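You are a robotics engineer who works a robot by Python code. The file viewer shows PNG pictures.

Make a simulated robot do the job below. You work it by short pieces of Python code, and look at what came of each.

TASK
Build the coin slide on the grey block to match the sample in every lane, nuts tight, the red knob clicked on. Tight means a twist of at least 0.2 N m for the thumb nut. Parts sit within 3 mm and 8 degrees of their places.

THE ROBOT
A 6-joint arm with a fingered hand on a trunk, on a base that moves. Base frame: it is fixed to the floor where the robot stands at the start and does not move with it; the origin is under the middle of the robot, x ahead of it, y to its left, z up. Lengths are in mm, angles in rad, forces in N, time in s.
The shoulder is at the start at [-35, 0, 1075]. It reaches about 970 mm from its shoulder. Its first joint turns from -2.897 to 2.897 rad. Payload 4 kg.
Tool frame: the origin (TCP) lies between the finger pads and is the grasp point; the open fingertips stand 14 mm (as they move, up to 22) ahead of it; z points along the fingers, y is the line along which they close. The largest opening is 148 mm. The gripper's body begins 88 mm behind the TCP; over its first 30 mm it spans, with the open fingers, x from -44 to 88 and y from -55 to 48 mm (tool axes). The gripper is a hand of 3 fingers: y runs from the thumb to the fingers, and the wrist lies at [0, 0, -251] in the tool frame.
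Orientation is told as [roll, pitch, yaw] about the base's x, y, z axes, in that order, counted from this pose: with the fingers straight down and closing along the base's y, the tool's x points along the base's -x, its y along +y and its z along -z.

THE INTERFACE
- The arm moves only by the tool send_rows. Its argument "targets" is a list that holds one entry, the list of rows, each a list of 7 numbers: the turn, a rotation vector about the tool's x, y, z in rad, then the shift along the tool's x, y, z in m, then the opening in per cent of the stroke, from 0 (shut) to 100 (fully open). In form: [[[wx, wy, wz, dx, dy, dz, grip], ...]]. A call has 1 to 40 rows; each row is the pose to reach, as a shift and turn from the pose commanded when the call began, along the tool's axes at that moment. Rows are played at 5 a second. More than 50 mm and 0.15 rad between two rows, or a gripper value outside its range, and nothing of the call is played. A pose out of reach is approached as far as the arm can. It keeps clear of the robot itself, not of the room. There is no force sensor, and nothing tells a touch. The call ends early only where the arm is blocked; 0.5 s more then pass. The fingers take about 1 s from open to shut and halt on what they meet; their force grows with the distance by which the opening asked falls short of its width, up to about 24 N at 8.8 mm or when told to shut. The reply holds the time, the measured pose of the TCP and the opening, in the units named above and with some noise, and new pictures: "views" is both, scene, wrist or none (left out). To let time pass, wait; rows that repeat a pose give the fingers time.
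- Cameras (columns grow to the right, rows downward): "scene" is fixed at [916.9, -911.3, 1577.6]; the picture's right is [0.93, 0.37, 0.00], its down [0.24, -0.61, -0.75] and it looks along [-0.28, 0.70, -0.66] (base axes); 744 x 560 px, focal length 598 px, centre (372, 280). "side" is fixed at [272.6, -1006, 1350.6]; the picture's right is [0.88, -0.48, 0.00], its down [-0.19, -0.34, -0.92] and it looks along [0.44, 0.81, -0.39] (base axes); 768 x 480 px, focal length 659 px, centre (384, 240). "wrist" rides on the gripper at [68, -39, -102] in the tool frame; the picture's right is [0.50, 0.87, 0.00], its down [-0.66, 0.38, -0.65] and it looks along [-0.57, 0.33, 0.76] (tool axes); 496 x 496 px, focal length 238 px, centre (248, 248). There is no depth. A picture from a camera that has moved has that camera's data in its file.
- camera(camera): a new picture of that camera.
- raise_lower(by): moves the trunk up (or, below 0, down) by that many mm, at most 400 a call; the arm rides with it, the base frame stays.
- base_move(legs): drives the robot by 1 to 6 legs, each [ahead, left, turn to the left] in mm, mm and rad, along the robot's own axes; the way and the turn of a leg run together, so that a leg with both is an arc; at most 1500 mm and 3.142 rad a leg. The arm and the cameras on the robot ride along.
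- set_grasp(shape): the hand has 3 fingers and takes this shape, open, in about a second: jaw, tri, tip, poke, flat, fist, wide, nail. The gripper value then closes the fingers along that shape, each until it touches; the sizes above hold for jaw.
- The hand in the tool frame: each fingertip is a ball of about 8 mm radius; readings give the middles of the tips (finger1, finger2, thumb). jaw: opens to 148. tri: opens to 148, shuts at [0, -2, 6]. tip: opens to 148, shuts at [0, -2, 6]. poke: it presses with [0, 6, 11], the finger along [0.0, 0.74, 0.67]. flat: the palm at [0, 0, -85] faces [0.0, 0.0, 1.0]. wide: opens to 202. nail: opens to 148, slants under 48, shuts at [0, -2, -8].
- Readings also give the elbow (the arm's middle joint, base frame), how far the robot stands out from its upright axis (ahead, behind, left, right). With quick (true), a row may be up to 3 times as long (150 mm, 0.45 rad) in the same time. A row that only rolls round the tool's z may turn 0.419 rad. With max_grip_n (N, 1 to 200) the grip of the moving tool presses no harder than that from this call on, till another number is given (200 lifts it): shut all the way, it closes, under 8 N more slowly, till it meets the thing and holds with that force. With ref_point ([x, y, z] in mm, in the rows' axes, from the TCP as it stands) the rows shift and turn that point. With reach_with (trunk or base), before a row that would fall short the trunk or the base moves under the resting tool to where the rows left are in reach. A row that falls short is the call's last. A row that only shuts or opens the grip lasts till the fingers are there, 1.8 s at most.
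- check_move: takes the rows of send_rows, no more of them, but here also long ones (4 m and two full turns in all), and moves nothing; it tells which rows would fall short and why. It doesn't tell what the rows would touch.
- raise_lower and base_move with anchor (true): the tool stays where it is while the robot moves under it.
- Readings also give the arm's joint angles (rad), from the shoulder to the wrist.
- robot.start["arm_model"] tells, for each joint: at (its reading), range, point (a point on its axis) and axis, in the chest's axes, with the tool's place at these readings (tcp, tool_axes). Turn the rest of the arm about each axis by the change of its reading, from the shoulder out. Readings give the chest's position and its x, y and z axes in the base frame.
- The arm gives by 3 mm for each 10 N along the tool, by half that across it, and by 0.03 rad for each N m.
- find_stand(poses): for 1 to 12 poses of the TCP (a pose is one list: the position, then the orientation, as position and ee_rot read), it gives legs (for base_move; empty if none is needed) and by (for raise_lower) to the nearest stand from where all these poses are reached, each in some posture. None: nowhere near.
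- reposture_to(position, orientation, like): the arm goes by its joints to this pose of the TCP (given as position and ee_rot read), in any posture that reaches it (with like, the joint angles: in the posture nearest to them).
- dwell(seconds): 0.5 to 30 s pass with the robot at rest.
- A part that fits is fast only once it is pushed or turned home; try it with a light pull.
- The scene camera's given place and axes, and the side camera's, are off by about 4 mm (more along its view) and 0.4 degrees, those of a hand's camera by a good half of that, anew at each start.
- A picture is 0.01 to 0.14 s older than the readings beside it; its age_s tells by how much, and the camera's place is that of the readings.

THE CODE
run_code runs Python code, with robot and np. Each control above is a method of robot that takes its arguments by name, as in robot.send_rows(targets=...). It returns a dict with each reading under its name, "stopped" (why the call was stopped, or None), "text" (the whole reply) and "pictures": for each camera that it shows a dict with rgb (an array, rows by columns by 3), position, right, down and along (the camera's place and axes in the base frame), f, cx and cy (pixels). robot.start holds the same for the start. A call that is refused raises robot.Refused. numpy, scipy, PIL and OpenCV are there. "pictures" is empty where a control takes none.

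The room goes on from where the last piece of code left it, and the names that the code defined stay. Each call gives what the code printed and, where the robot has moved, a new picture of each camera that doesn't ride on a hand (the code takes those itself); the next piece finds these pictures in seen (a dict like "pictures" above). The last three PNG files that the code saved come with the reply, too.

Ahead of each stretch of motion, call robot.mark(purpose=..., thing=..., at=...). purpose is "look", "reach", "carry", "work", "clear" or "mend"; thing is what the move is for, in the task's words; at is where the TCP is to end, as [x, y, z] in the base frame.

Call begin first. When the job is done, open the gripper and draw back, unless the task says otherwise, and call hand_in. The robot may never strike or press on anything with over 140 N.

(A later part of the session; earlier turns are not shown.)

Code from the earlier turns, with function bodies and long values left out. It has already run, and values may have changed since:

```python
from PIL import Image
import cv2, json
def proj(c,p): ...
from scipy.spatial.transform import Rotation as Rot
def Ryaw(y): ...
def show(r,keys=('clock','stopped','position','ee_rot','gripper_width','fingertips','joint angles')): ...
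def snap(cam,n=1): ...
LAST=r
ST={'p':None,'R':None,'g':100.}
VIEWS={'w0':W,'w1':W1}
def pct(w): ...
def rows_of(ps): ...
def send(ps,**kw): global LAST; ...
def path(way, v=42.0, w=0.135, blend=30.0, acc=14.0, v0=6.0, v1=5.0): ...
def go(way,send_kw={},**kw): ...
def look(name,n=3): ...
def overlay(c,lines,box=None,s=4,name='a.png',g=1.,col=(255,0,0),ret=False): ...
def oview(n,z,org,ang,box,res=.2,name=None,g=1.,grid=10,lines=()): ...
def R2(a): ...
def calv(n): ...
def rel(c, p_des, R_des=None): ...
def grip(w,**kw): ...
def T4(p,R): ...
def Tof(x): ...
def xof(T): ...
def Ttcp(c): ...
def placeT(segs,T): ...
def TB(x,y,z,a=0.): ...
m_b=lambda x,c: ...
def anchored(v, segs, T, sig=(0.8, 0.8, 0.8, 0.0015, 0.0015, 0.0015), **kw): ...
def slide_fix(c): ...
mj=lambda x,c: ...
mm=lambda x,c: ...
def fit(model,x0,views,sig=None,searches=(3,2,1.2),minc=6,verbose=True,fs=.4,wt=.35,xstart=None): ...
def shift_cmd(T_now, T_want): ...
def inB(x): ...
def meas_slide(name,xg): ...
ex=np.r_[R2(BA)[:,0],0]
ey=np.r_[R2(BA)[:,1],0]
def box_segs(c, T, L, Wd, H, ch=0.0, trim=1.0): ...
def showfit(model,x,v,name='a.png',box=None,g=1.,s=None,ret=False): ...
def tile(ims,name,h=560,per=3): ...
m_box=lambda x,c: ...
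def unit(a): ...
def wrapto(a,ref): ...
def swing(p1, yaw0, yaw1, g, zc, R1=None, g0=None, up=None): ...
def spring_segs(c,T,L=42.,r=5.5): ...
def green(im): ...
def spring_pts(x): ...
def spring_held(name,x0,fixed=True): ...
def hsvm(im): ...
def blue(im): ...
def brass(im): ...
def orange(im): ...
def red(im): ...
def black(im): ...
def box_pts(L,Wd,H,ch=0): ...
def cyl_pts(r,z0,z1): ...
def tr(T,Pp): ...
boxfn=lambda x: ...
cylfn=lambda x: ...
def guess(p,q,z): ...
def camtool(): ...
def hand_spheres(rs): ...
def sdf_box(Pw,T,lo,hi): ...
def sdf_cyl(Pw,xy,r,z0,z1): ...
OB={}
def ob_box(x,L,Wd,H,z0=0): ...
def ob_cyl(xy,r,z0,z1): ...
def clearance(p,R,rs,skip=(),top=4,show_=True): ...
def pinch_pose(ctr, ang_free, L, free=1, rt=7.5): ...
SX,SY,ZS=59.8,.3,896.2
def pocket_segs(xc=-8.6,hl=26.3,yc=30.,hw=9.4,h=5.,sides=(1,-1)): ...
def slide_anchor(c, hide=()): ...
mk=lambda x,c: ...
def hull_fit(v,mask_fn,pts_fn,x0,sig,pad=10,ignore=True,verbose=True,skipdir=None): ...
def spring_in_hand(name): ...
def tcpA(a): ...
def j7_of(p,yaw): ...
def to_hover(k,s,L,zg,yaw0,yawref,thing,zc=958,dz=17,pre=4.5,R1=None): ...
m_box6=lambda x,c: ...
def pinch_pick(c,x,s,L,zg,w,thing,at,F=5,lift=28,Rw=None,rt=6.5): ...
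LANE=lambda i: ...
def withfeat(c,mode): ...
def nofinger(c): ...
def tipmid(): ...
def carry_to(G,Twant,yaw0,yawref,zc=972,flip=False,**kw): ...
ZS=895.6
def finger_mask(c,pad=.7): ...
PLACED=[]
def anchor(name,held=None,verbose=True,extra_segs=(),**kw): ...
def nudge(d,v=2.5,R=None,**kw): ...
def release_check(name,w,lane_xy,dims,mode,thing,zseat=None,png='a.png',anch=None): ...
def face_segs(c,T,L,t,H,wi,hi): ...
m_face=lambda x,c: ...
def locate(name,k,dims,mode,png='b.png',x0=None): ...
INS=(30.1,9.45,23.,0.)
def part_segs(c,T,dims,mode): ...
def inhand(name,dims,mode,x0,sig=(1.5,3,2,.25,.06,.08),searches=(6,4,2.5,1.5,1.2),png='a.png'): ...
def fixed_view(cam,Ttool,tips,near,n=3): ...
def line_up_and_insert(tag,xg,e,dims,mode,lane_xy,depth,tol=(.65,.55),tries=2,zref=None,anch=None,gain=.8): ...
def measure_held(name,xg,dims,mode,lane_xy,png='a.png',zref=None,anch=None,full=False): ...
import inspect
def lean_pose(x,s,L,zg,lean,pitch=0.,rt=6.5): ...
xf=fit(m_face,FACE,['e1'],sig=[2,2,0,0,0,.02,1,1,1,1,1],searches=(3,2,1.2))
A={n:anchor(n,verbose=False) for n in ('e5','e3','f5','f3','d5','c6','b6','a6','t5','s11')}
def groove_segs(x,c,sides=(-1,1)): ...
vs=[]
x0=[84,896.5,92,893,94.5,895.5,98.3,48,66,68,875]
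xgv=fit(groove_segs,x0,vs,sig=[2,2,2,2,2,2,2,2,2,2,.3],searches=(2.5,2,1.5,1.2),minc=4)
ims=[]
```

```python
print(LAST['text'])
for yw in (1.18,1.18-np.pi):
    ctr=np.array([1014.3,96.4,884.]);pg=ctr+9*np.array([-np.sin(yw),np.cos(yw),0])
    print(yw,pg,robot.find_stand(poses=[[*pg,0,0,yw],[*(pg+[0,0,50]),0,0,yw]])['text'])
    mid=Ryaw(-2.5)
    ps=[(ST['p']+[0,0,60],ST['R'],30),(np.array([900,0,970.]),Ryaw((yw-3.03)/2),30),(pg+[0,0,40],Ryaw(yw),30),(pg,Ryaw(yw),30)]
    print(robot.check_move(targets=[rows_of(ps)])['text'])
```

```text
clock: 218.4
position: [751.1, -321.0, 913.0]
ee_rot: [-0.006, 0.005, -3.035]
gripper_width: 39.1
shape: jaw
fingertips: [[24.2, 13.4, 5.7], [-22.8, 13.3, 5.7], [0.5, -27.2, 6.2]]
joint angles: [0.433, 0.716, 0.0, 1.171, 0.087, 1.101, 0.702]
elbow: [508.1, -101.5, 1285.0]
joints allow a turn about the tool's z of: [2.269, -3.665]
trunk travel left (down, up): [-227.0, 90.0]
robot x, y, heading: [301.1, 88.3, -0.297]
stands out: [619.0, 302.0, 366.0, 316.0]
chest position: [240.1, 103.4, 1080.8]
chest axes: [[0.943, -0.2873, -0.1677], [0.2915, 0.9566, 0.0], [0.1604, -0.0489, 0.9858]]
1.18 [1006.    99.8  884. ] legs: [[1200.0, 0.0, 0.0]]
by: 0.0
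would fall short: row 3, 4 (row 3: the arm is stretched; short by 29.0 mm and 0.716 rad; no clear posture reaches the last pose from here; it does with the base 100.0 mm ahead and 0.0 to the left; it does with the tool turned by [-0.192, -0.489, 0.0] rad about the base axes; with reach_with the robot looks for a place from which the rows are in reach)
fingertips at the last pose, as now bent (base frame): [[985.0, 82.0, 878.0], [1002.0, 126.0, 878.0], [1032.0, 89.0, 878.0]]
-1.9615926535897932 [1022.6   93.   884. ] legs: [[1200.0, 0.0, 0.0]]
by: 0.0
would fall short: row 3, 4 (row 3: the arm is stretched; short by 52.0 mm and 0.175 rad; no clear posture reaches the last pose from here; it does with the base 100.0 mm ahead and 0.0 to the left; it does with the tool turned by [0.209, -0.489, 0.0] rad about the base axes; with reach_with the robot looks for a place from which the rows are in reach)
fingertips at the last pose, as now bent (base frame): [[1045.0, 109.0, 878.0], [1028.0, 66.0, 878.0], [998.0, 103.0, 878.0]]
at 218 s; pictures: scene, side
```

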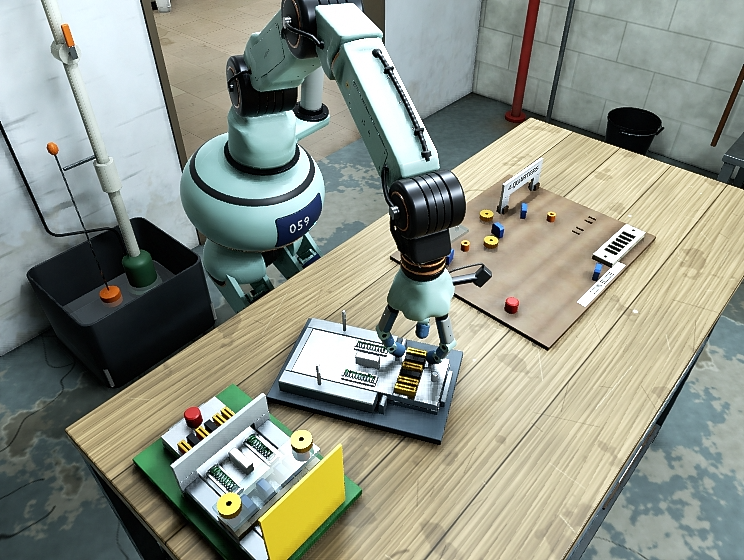

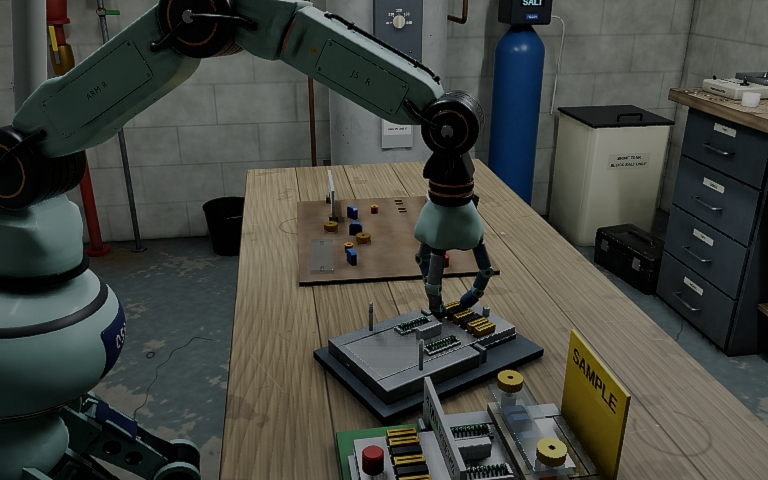

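```python
FACE=np.array(xf);yw=FACE[5]-np.pi;Rg=Ryaw(yw)
pg=np.r_[FACE[:2],932.]+3.4*Rg[:,1]
robot.mark(purpose='reach',thing='face plate',at=pg.round(1).tolist())
way=swing(pg+[0,0,29],-3.034,yw,pct(36),985);ps=path(way,v1=3)
print(len(ps),sorted(clearance(p,R,g*1.48/2+8,skip=('L1','L2','L3','L4','L5','L6','slide','post'),show_=False)[0] for p,R,g in ps[2:])[:3])
r=go(way,v1=3);show(r)
c=look('g1')
xf=fit(m_face,FACE,['g1'],sig=[2,2,0,0,0,.02,.5,.3,.5,.5,.5],searches=(4,3,2,1.2))
a=calv('g1');overlay(a,[[P,Q] for P,Q,p in m_face(xf,a) if p is not None],box=(0,0,496,420),s=2.4,g=.8)
```

```text
20 [(11.5, 'face', 'f1'), (13.9, 'face', 'f1'), (16.3, 'face', 'f1')]
{'clock': 222.9, 'stopped': None, 'position': [807.3, 188.6, 960.1], 'ee_rot': [-0.001, -0.005, -1.952], 'gripper_width': 36.5, 'fingertips': [[23.1, 13.0, 5.7], [-22.9, 13.3, 6.2], [0.5, -26.5, 5.7]], 'joint angles': [-0.497, 0.431, 0.0, 1.564, -0.099, 1.005, 0.628]}
g1 tcp [806.43, 188.42, 961.02] [-0.0019, -0.0057, -1.951] cmd [806.61, 188.64, 961.0] [0.0, 0.0, -1.9476]
fit [804.1, 189.666, 870.0, 0.0, 0.0, 1.197, 143.021, 5.961, 70.63, 46.161, 37.292] sd [0.14, 0.266, 0.0, 0.0, 0.0, 0.001, 0.459, 0.1, 0.372, 0.433, 0.424] n 321 med px 0.18
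a.png box 0 0 496 420 scale 2.4
at 223 s; pictures: scene, side, a.png
```

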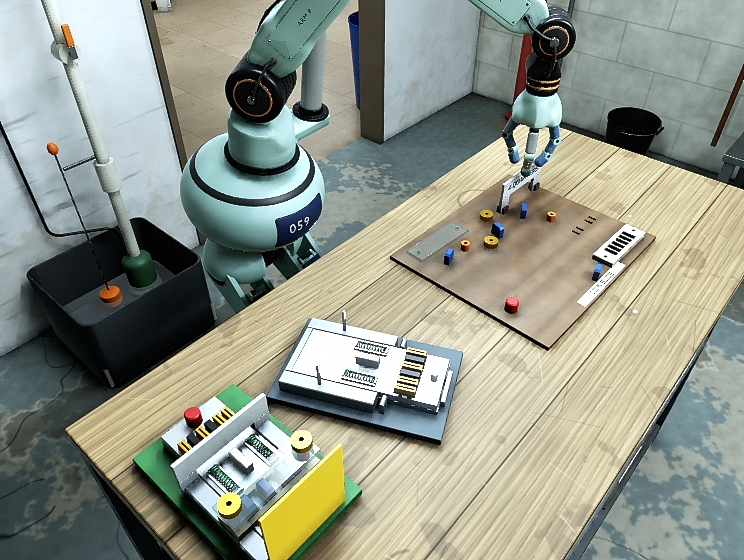

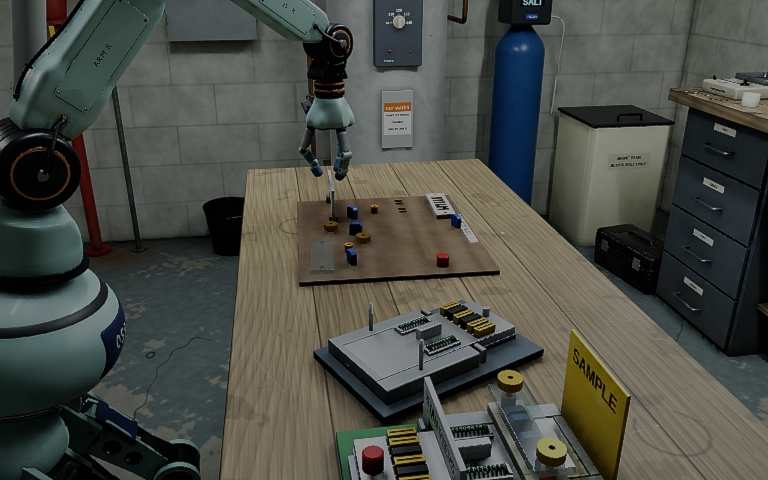

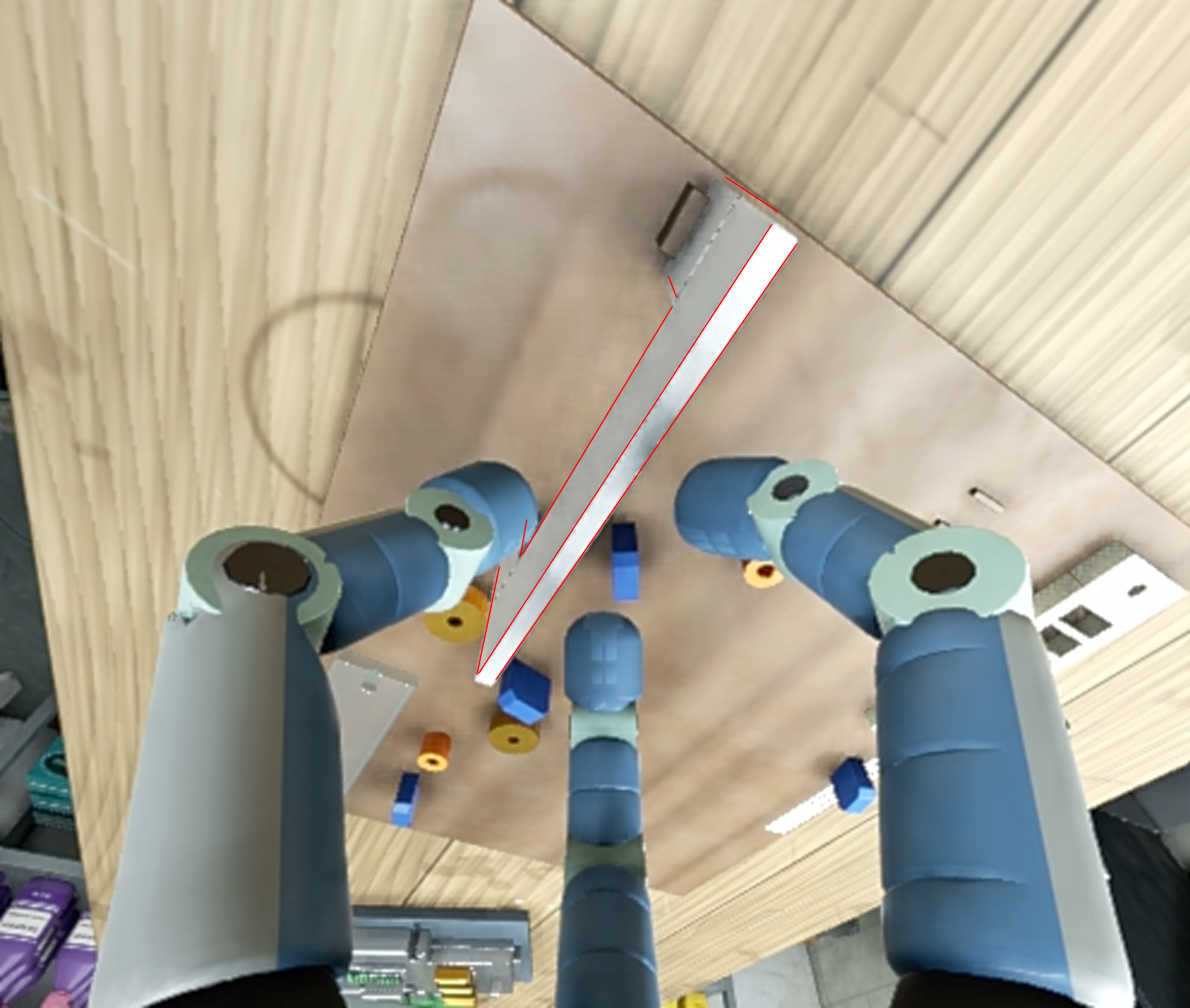

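```python
FACE=np.array(xf);yw=FACE[5]-np.pi;Rg=Ryaw(yw)
pg=np.r_[FACE[:2],932.]+3.3*Rg[:,1]
pd,Rd=rel(c,pg,Rg)
r=go([(pd+[0,0,16],Rd,pct(31)),(pd,Rd,pct(24))],v=7,blend=4,v1=3,send_kw=dict(views='none'));show(r,('position','fingertips'))
r=grip(3,max_grip_n=10);show(r,('gripper_width','fingertips'))
c=look('g2')
xf2=fit(m_face,FACE,['g2'],sig=[2,2,1,.05,.02,.05,0,0,0,0,0],searches=(4,3,2,1.2))
a=calv('g2');overlay(a,[[P,Q] for P,Q,p in m_face(xf2,a) if p is not None],box=(0,0,496,420),s=2.4,g=.8)
```

```text
{'position': [806.9, 187.4, 933.7], 'fingertips': [[17.4, 9.8, 5.3], [-18.6, 11.3, 6.7], [0.2, -19.4, 6.0]]}
{'gripper_width': 9.3, 'fingertips': [[6.5, 6.4, 3.2], [-6.2, 5.0, 4.1], [-0.3, -11.9, 6.0]]}
g2 tcp [807.79, 188.18, 931.99] [-0.0004, 0.0059, -1.9409] cmd [807.36, 188.68, 931.98] [0.0019, 0.0057, -1.9416]
fit [805.369, 188.177, 869.57, -0.014, 0.006, 1.196, 143.021, 5.961, 70.63, 46.161, 37.292] sd [0.226, 0.298, 0.588, 0.004, 0.006, 0.002, 0.0, 0.0, 0.0, 0.0, 0.0] n 296 med px 0.16
a.png box 0 0 496 420 scale 2.4
at 226 s; pictures: scene, side, a.png
```

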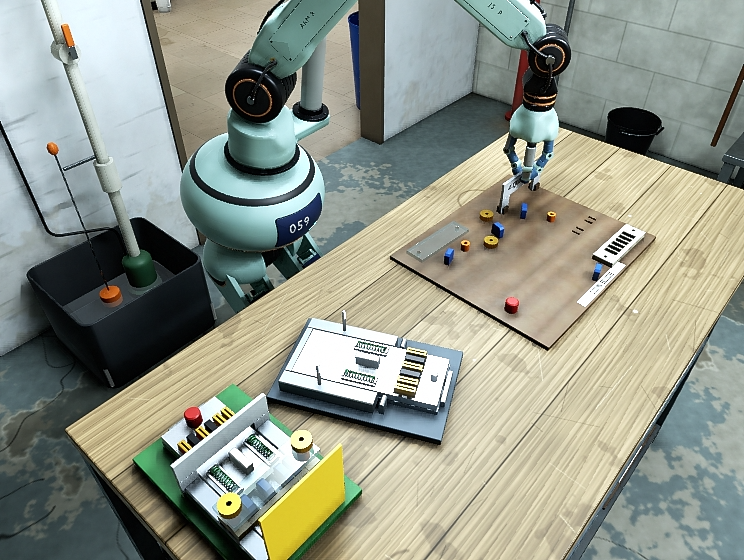

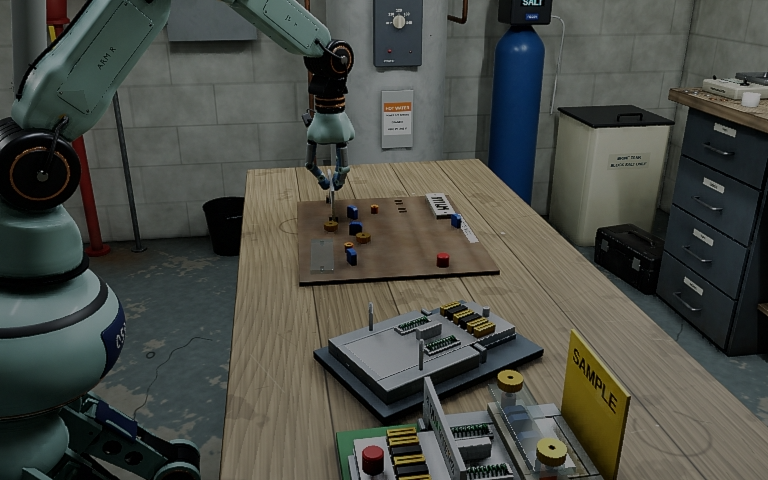

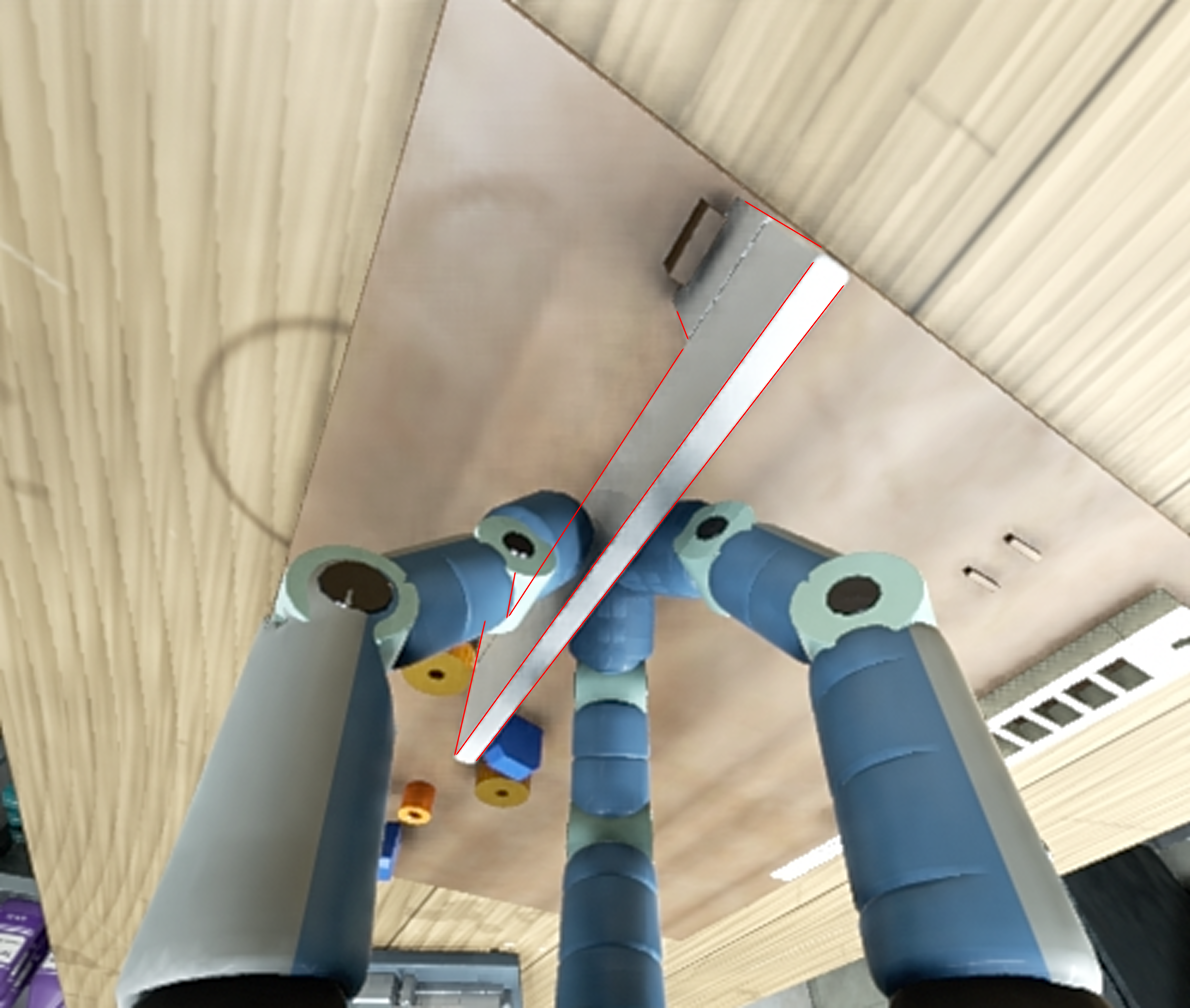

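```python
XG=88.7
robot.mark(purpose='carry',thing='face plate',at=TB(XG+3.3,0,937)[:3,3].round(1).tolist())
p0=ST['p'].copy();r=send([(p0+[0,0,z],ST['R'],ST['g']) for z in (3,8,15,24,33,41,46,48)]);show(r)
c=look('g3')
Gf=np.linalg.inv(Ttcp(VIEWS['g2']))@Tof(xf2[:6])
def face_full(c,T):
    L,t,H,wi,hi=143.,6.,70.7,46.15,37.3
    o=np.linalg.inv(T)[:3]@np.r_[c['position'],1];s=np.sign(o[1])
    S_=[((-L/2+2,k*t/2,H),(L/2-2,k*t/2,H),0) for k in (-1,1)]
    for k in (-1,1):
        S_+=[((k*L/2,s*t/2,3),(k*L/2,s*t/2,H-1),0),((k*wi,s*t/2,3),(k*wi,s*t/2,hi-1),0),((k*(wi+2),s*t/2,.3),(k*(L/2-2),s*t/2,.3),0),((k*(L/2-.2),-2,H-.2),(k*(L/2-.2),2,H-.2),0),((k*(wi+1),s*t/2,hi),(k*(L/2-1),s*t/2,hi),None)]
        S_.append(((k*L/2,-s*t/2,3),(k*L/2,-s*t/2,H-1),0 if k*o[0]>L/2+20 else None))
    S_.append(((-wi+2,s*t/2,hi),(wi-2,s*t/2,hi),0))
    return placeT(S_,T)
PIV=T4([0,0,56.],np.eye(3))
def face_inhand(n,G0,sig=(1.5,1.5,1.5,.15,.05,.06),png='a.png',starts=(0,-.06,.06,-.12,.12),extra=[]):
    c=calv(n);Tt=Ttcp(VIEWS[n]);mk=lambda x:G0@PIV@Tof(x)@np.linalg.inv(PIV);m=lambda x,c:face_full(c,Tt@mk(x));best=None
    for dr in starts:
        x=fit(m,np.zeros(6),[c]+extra,sig=sig,searches=(5,3,2,1.2),verbose=False,xstart=[0,0,0,dr,0,0])
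        if best is None or fit.info['inl']>best[0]: best=(fit.info['inl'],x,dict(fit.info))
    x=best[1];G=mk(x);print('change',x.round(3).tolist(),'sd',best[2]['sd'].round(3).tolist(),best[2]['n'],best[0],'world',xof(Tt@G).round(3).tolist())
    if png:
        ims=[overlay(c,[[P,Q] for P,Q,p in m(x,c) if p is not None],box=(150,40,400,340),s=3.2,g=.8,ret=True)]
        for k in ('side','scene'):
            k=calv(snap(k,3));u,v=proj(k,(Tt@G@PIV)[:3,3]);ims.append(overlay(k,[[P,Q] for P,Q,p in m(x,k) if p is not None],box=(u-40,v-35,u+40,v+60),s=10,ret=True,g=.8))
        tile(ims,png,h=800,per=3)
    return G
Gf=face_inhand('g3',Gf)
```

```text
{'clock': 227.7, 'stopped': None, 'position': [808.7, 188.2, 980.1], 'ee_rot': [-0.003, 0.008, -1.941], 'gripper_width': 8.6, 'fingertips': [[6.8, 5.1, 2.6], [-4.6, 5.0, 3.8], [-0.3, -11.9, 6.0]], 'joint angles': [-0.492, 0.408, 0.0, 1.539, -0.084, 1.045, 0.604]}
g3 tcp [808.96, 189.13, 980.56] [-0.0024, 0.0066, -1.9403] cmd [807.36, 188.68, 979.98] [0.0019, 0.0057, -1.9416]
change [-0.177, 0.012, -0.298, -0.055, -0.019, 0.008] sd [0.095, 0.21, 0.65, 0.004, 0.005, 0.002] 326 261 world [809.642, 188.956, 917.977, -0.068, -0.014, 1.205]
at 228 s; pictures: scene, side
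```

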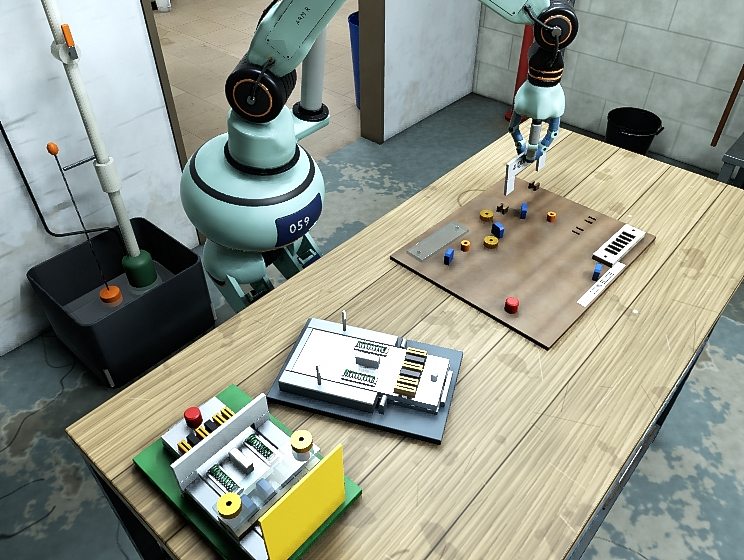

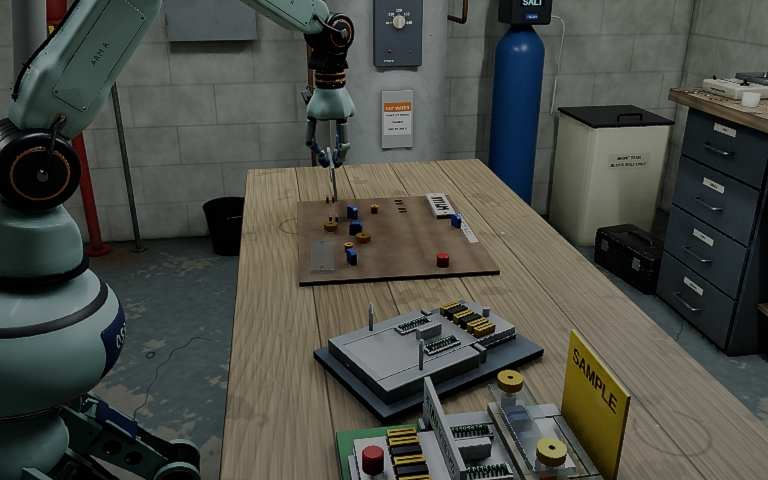

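```python
import os;print(os.getcwd(),os.path.getsize('a.png'),Image.open('a.png').size)
c=look('g3b');Gf=face_inhand('g3b',Gf,png='b.png',starts=(0,-.03,.03))
im=Image.open('b.png');im.resize((1500,int(1500*im.size[1]/im.size[0]))).save('c.png')
```

```text
/workdir/runs/start0 1319752 (2400, 800)
g3b tcp [808.96, 189.13, 980.56] [-0.0024, 0.0066, -1.9403] cmd [807.36, 188.68, 979.98] [0.0019, 0.0057, -1.9416]
change [-0.008, -0.036, -0.163, 0.0, 0.001, -0.0] sd [0.095, 0.178, 0.667, 0.004, 0.005, 0.002] 325 261 world [809.657, 188.913, 917.815, -0.067, -0.013, 1.205]
at 228 s; pictures: c.png
```

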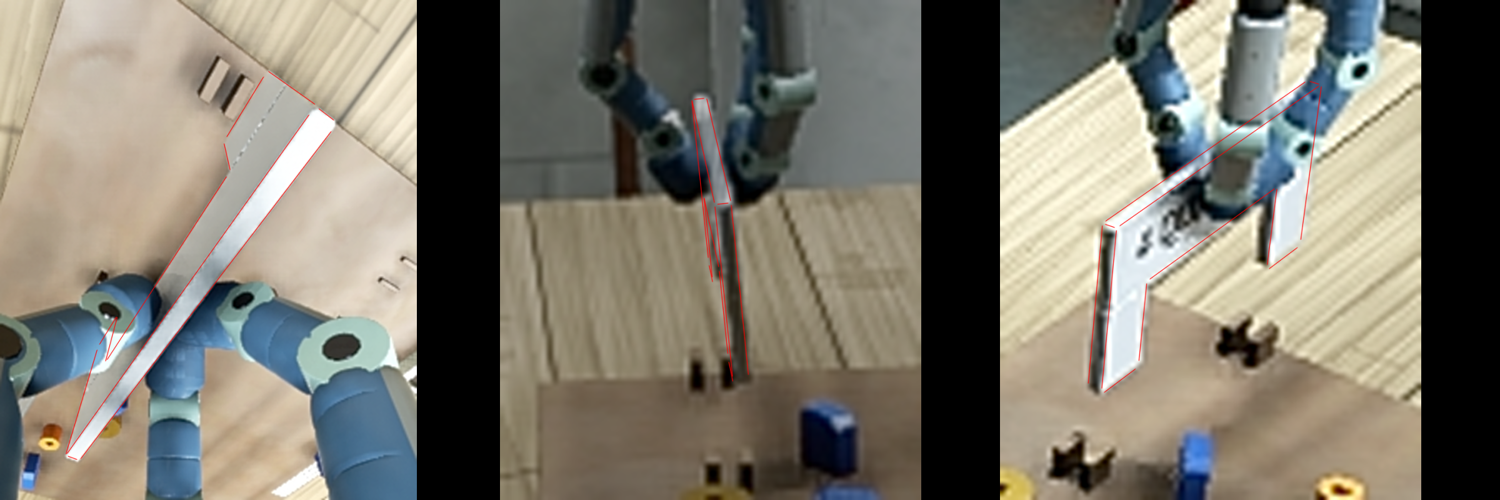

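```python
del OB['face']
ZR=896.
yaw=carry_to(Gf,TB(XG,SY,ZR+5,np.pi/2),-1.94,-1.48,zc=992)
c=look('g4');Gf=face_inhand('g4',Gf,png=None,starts=(0,-.03,.03))
def face_held(n,G,png='a.png'):
    Tw0=Ttcp(VIEWS[n])@G
    held=[tr(Tw0,box_pts(146,9,37)+[0,0,35.5])]+[tr(Tw0,box_pts(28,9,40)+[k*59,0,-1]) for k in (-1,1)]
    c=calv(n);c['occl']=[tr(T,box_pts(d[0]+1.5,d[1]+1.5,d[2]+2)) for T,d in PLACED]+held+[tr(TB(SX+96.5,SY,ZS),cyl_pts(6.5,0,15))]
    segs=placeT(slide_anchor(c,hide=range(6)),T4([SX,SY,0],np.eye(3)))+[((-70,85,-20.6),(186,85,-20.6),0),((-70,-85,-20.6),(186,-85,-20.6),0),((186.3,-84,-20.6),(186.3,84,-20.6),0),((84.4,49,.4),(84.4,66,.4),0),((-50,67.7,.4),(82,67.7,.4),0)]
    a=anchored(c,segs,TB(0,0,ZS),searches=(4,2.5,1.5,1.2),verbose=True);a['occl']=[]
    Tw=tcpA(a)@G;e=xof(np.linalg.inv(TB(XG,SY,ZR))@Tw@T4([0,0,0],Rot.from_euler('z',-np.pi/2).as_matrix()));print('offset',e.round(3).tolist())
    print('feet',[(np.linalg.inv(TB(0,0,0))@Tw@[k*58,0,0,1])[:3].round(2).tolist() for k in (-1,1)])
    L=[[P,Q] for P,Q,p in placeT(segs,TB(0,0,ZS))+face_full(a,Tw) if p is not None]
    u,v=proj(a,TB(XG,57,ZR)[:3,3]);ims=[overlay(a,L,box=(0,0,496,400),s=2,ret=True,g=.8),overlay(a,L,box=(u-45,v-45,u+45,v+45),s=8,ret=True,g=.7)]
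    for k in ('side','scene'):
        k=calv(snap(k,3));u,v=proj(k,TB(XG,-20,ZR)[:3,3]);ims.append(overlay(k,[[P,Q] for P,Q,p in face_full(k,Tw) if p is not None],box=(u-45,v-45,u+45,v+45),s=8,ret=True,g=.8))
    tile(ims,png,h=720,per=2);return e,a,Tw
e,a,Tw=face_held('g4',Gf)
```

```text
to [ 726.2 -365.3  963.6] [-0.07, -0.007, -1.486]
{'clock': 232.5, 'stopped': None, 'position': [728.0, -364.9, 962.7], 'ee_rot': [-0.075, -0.011, -1.489], 'gripper_width': 9.0, 'fingertips': [[6.8, 5.1, 2.6], [-4.6, 5.0, 3.8], [-0.3, -11.9, 6.0]], 'joint angles': [0.489, 0.754, 0.0, 0.958, 0.017, 1.321, -0.866]}
g4 tcp [727.09, -363.85, 962.82] [-0.0751, -0.0099, -1.4871] cmd [726.24, -365.28, 963.64] [-0.0696, -0.0071, -1.4863]
change [-0.043, 0.084, -0.143, -0.0, 0.011, -0.002] sd [0.097, 0.179, 0.676, 0.003, 0.005, 0.002] 325 281 world [723.353, -365.826, 900.063, 0.005, 0.014, 1.656]
fit [-0.119, 1.282, -0.205, -0.001, 0.001, 0.001] sd [0.288, 0.204, 0.242, 0.001, 0.001, 0.001] n 551 med px 0.2
offset [0.729, -0.668, 4.248, -0.013, 0.004, -0.004]
feet [[89.21, -58.36, 901.01], [89.65, 57.63, 899.49]]
at 233 s; pictures: scene, side, a.png
```

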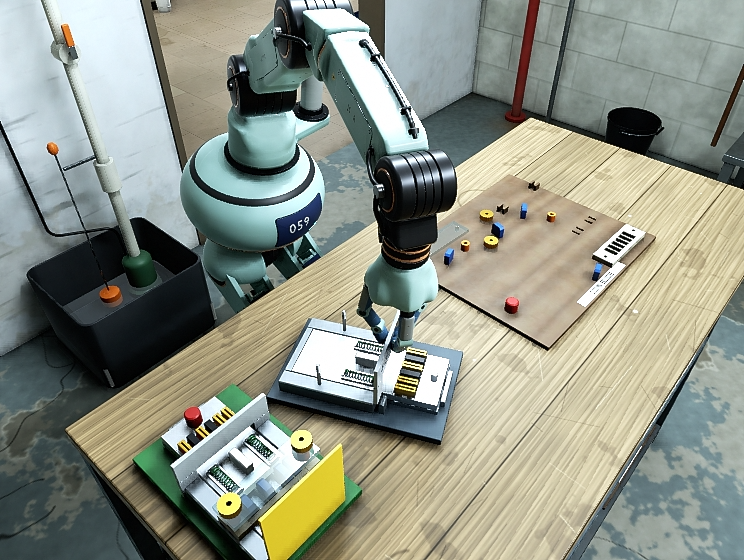

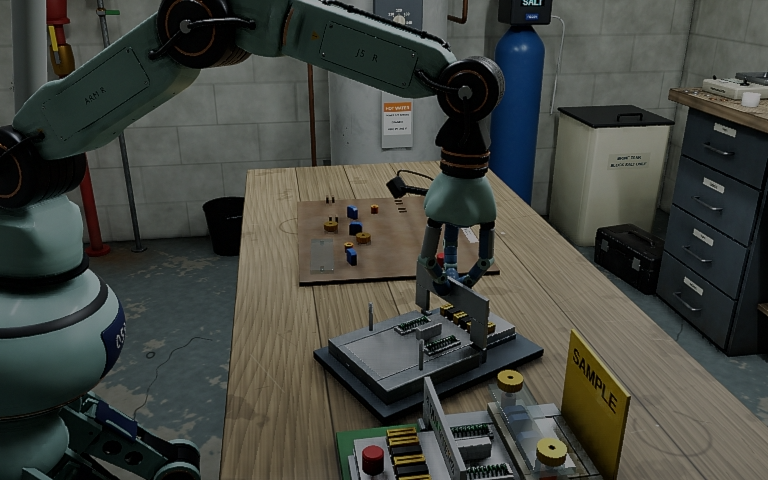

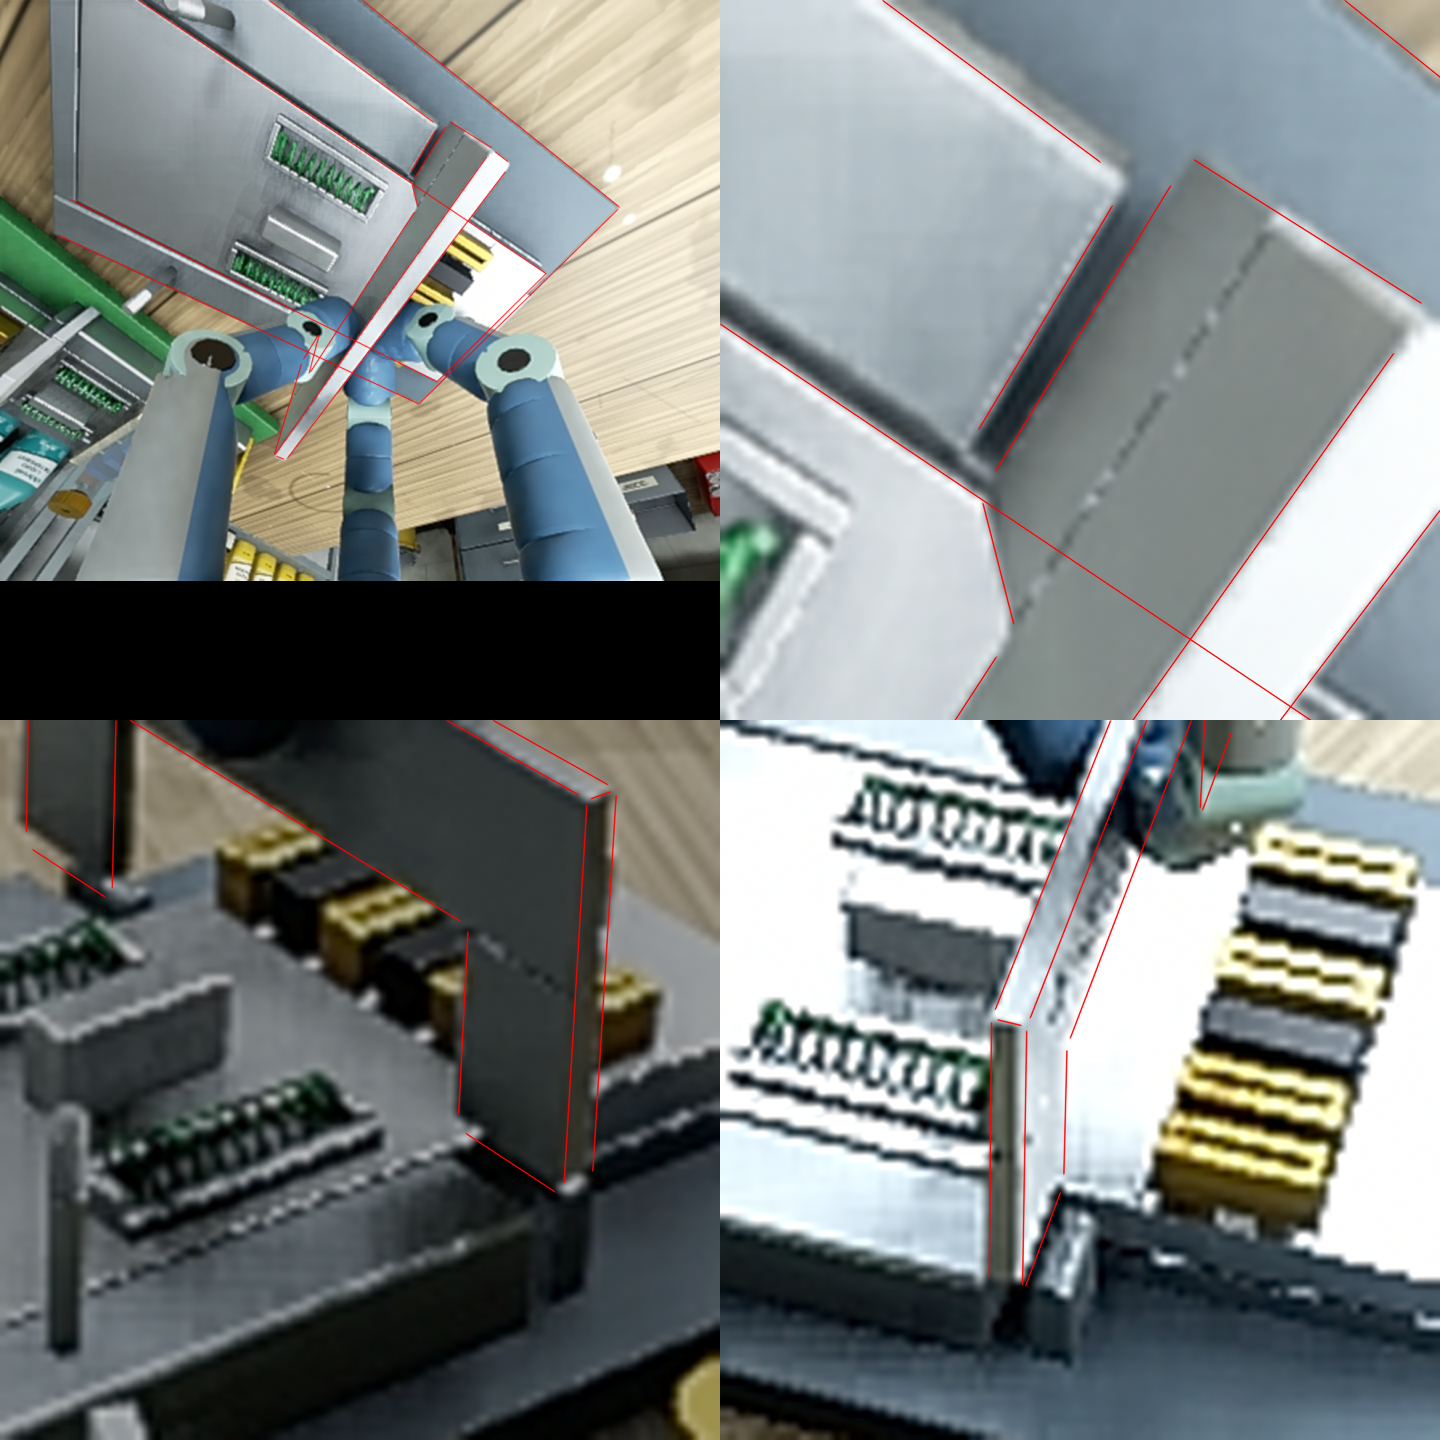

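```python
p0=ST['p'].copy();d=-.7*ex+.6*ey
r=send([(p0+d*f+[0,0,-z],ST['R'],ST['g']) for f,z in ((.7,1),(1,2.5),(1,4.5),(1,6.5),(1,8.7),(1,11))]);show(r,('position','fingertips'))
c=look('g5');Gf=face_inhand('g5',Gf,png=None,starts=(0,-.03,.03));e,a,Tw=face_held('g5',Gf)
```

```text
{'position': [727.0, -365.3, 953.1], 'fingertips': [[6.8, 5.1, 2.6], [-4.6, 5.0, 3.8], [-0.3, -11.9, 6.0]]}
g5 tcp [726.08, -365.76, 951.96] [-0.0717, -0.0103, -1.4896] cmd [725.49, -364.75, 952.64] [-0.0696, -0.0071, -1.4863]
change [0.017, -0.03, -0.169, 0.003, -0.002, 0.001] sd [0.096, 0.182, 0.695, 0.003, 0.005, 0.002] 324 278 world [722.387, -367.614, 889.014, 0.005, 0.012, 1.654]
fit [-0.129, -0.276, 0.327, -0.003, 0.001, -0.002] sd [0.395, 0.191, 0.219, 0.001, 0.001, 0.001] n 548 med px 0.25
offset [-0.049, -0.381, -7.483, -0.009, 0.003, -0.003]
feet [[88.47, -58.08, 889.06], [88.83, 57.92, 887.97]]
at 234 s; pictures: scene, side, a.png
```

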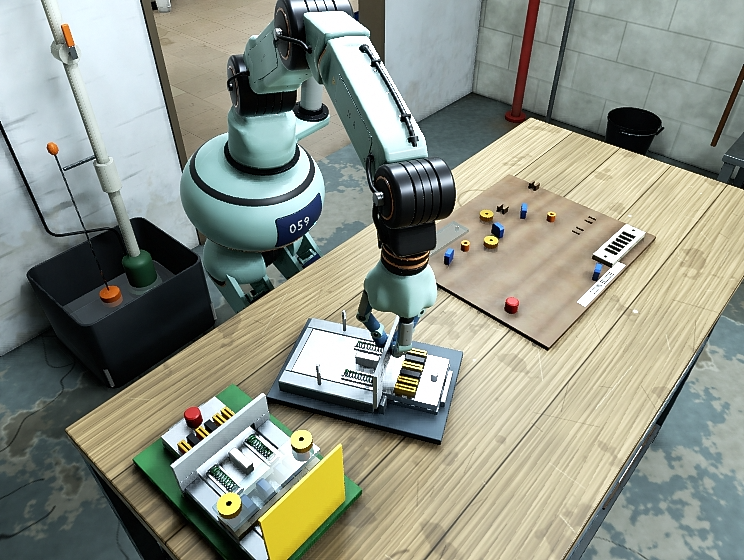

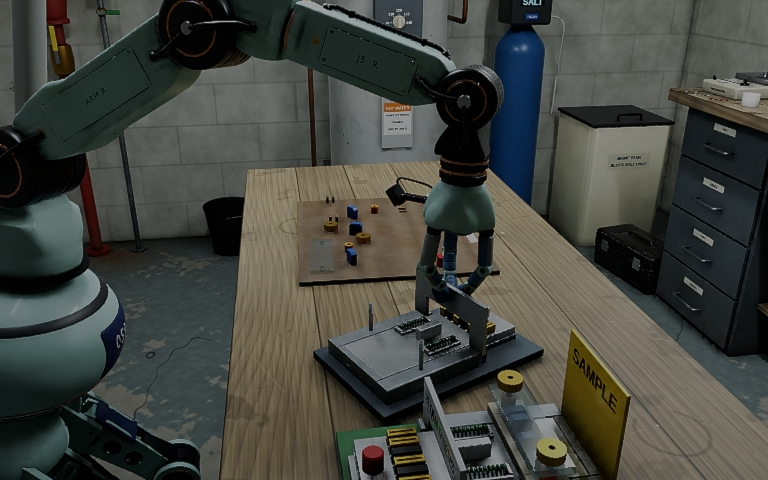

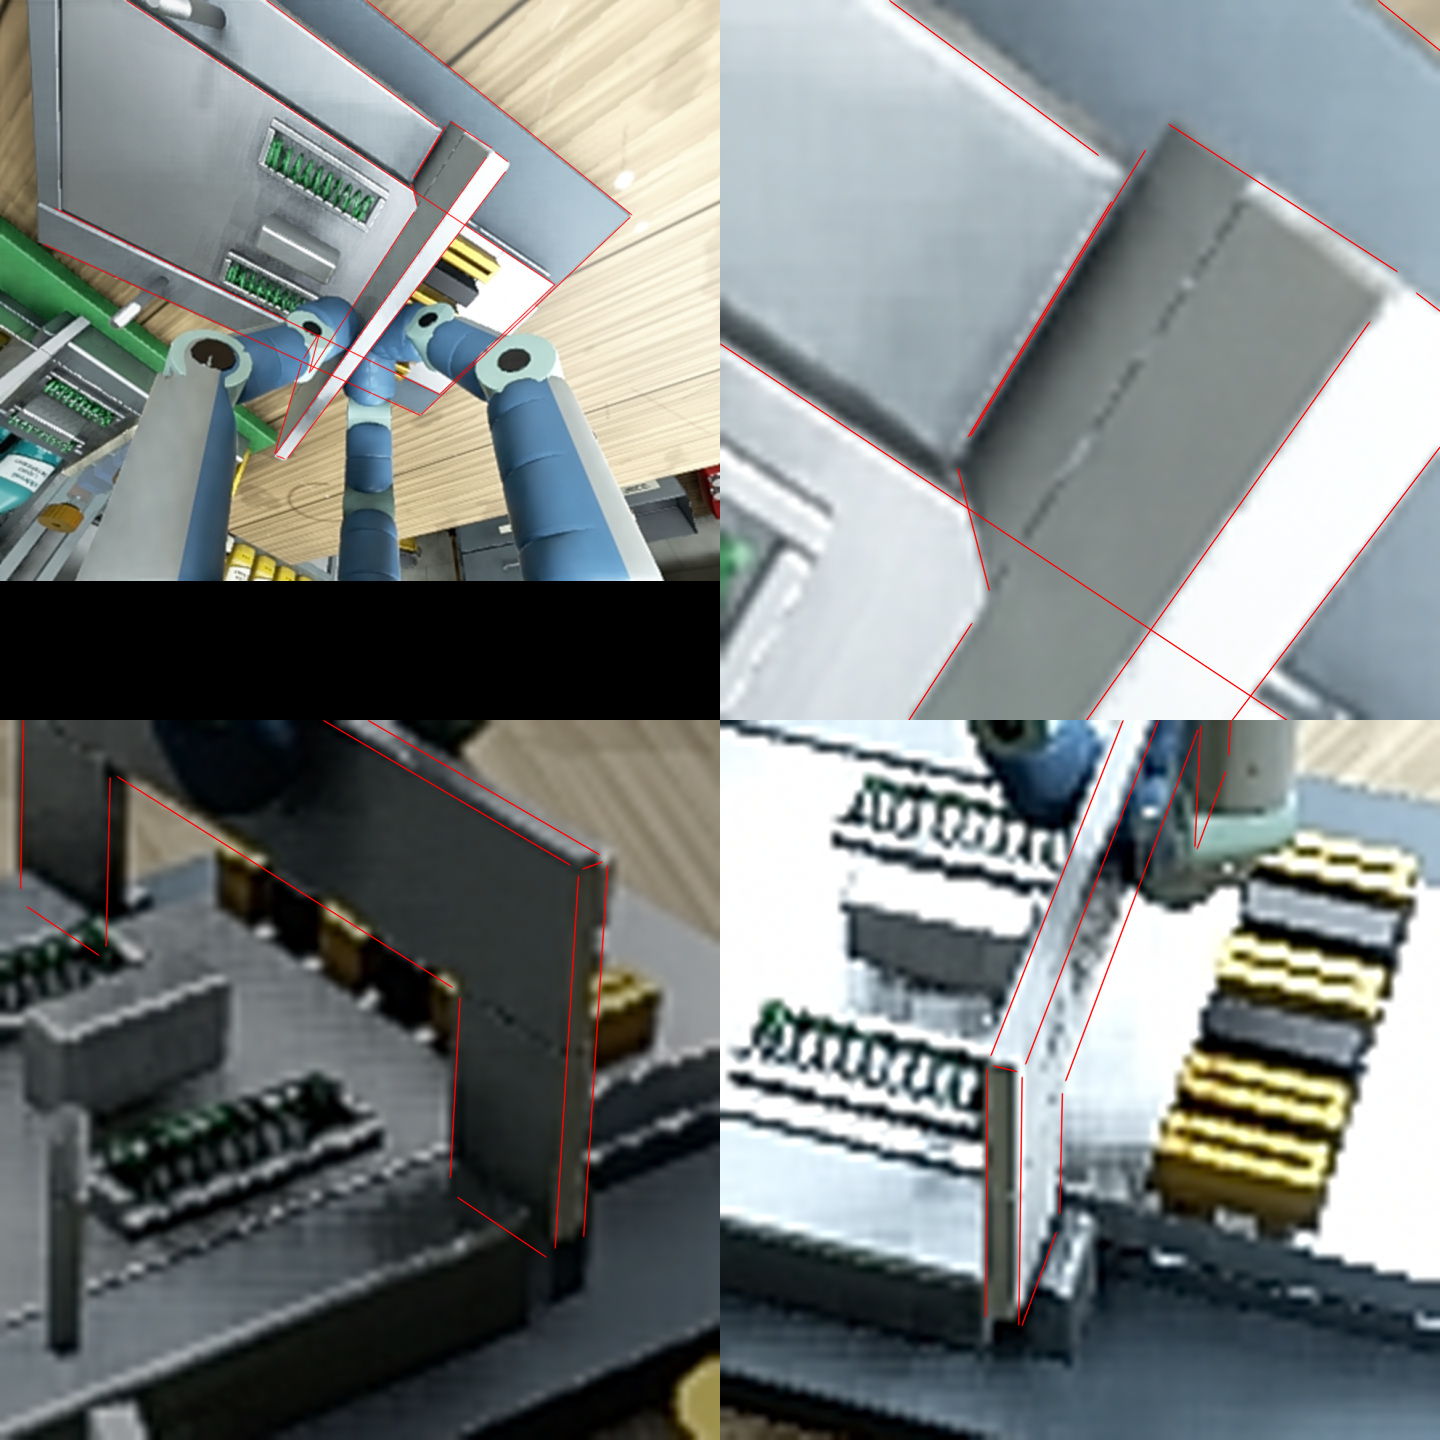

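```python
r=nudge([-.1,.25,-13.3],v=2.5);show(r,('position','fingertips'))
c=look('g6');Gf=face_inhand('g6',Gf,png=None,starts=(0,-.03,.03));e,a,Tw=face_held('g6',Gf)
```

```text
{'position': [726.9, -365.8, 939.3], 'fingertips': [[6.8, 5.1, 2.6], [-4.6, 5.0, 3.8], [-0.3, -11.9, 6.0]]}
g6 tcp [725.36, -365.18, 939.64] [-0.0718, -0.0101, -1.4881] cmd [725.37, -364.51, 939.34] [-0.0696, -0.0071, -1.4863]
change [0.019, -0.02, -0.002, -0.002, -0.002, 0.001] sd [0.097, 0.19, 0.716, 0.004, 0.005, 0.002] 318 274 world [721.776, -366.87, 876.69, 0.003, 0.01, 1.656]
fit [-0.499, -0.142, 1.118, -0.003, 0.002, -0.0] sd [0.373, 0.172, 0.195, 0.001, 0.001, 0.001] n 549 med px 0.2
offset [-0.205, 0.223, -20.579, -0.007, 0.001, -0.002]
feet [[88.37, -57.48, 875.81], [88.62, 58.52, 875.03]]
at 236 s; pictures: scene, side, a.png
```

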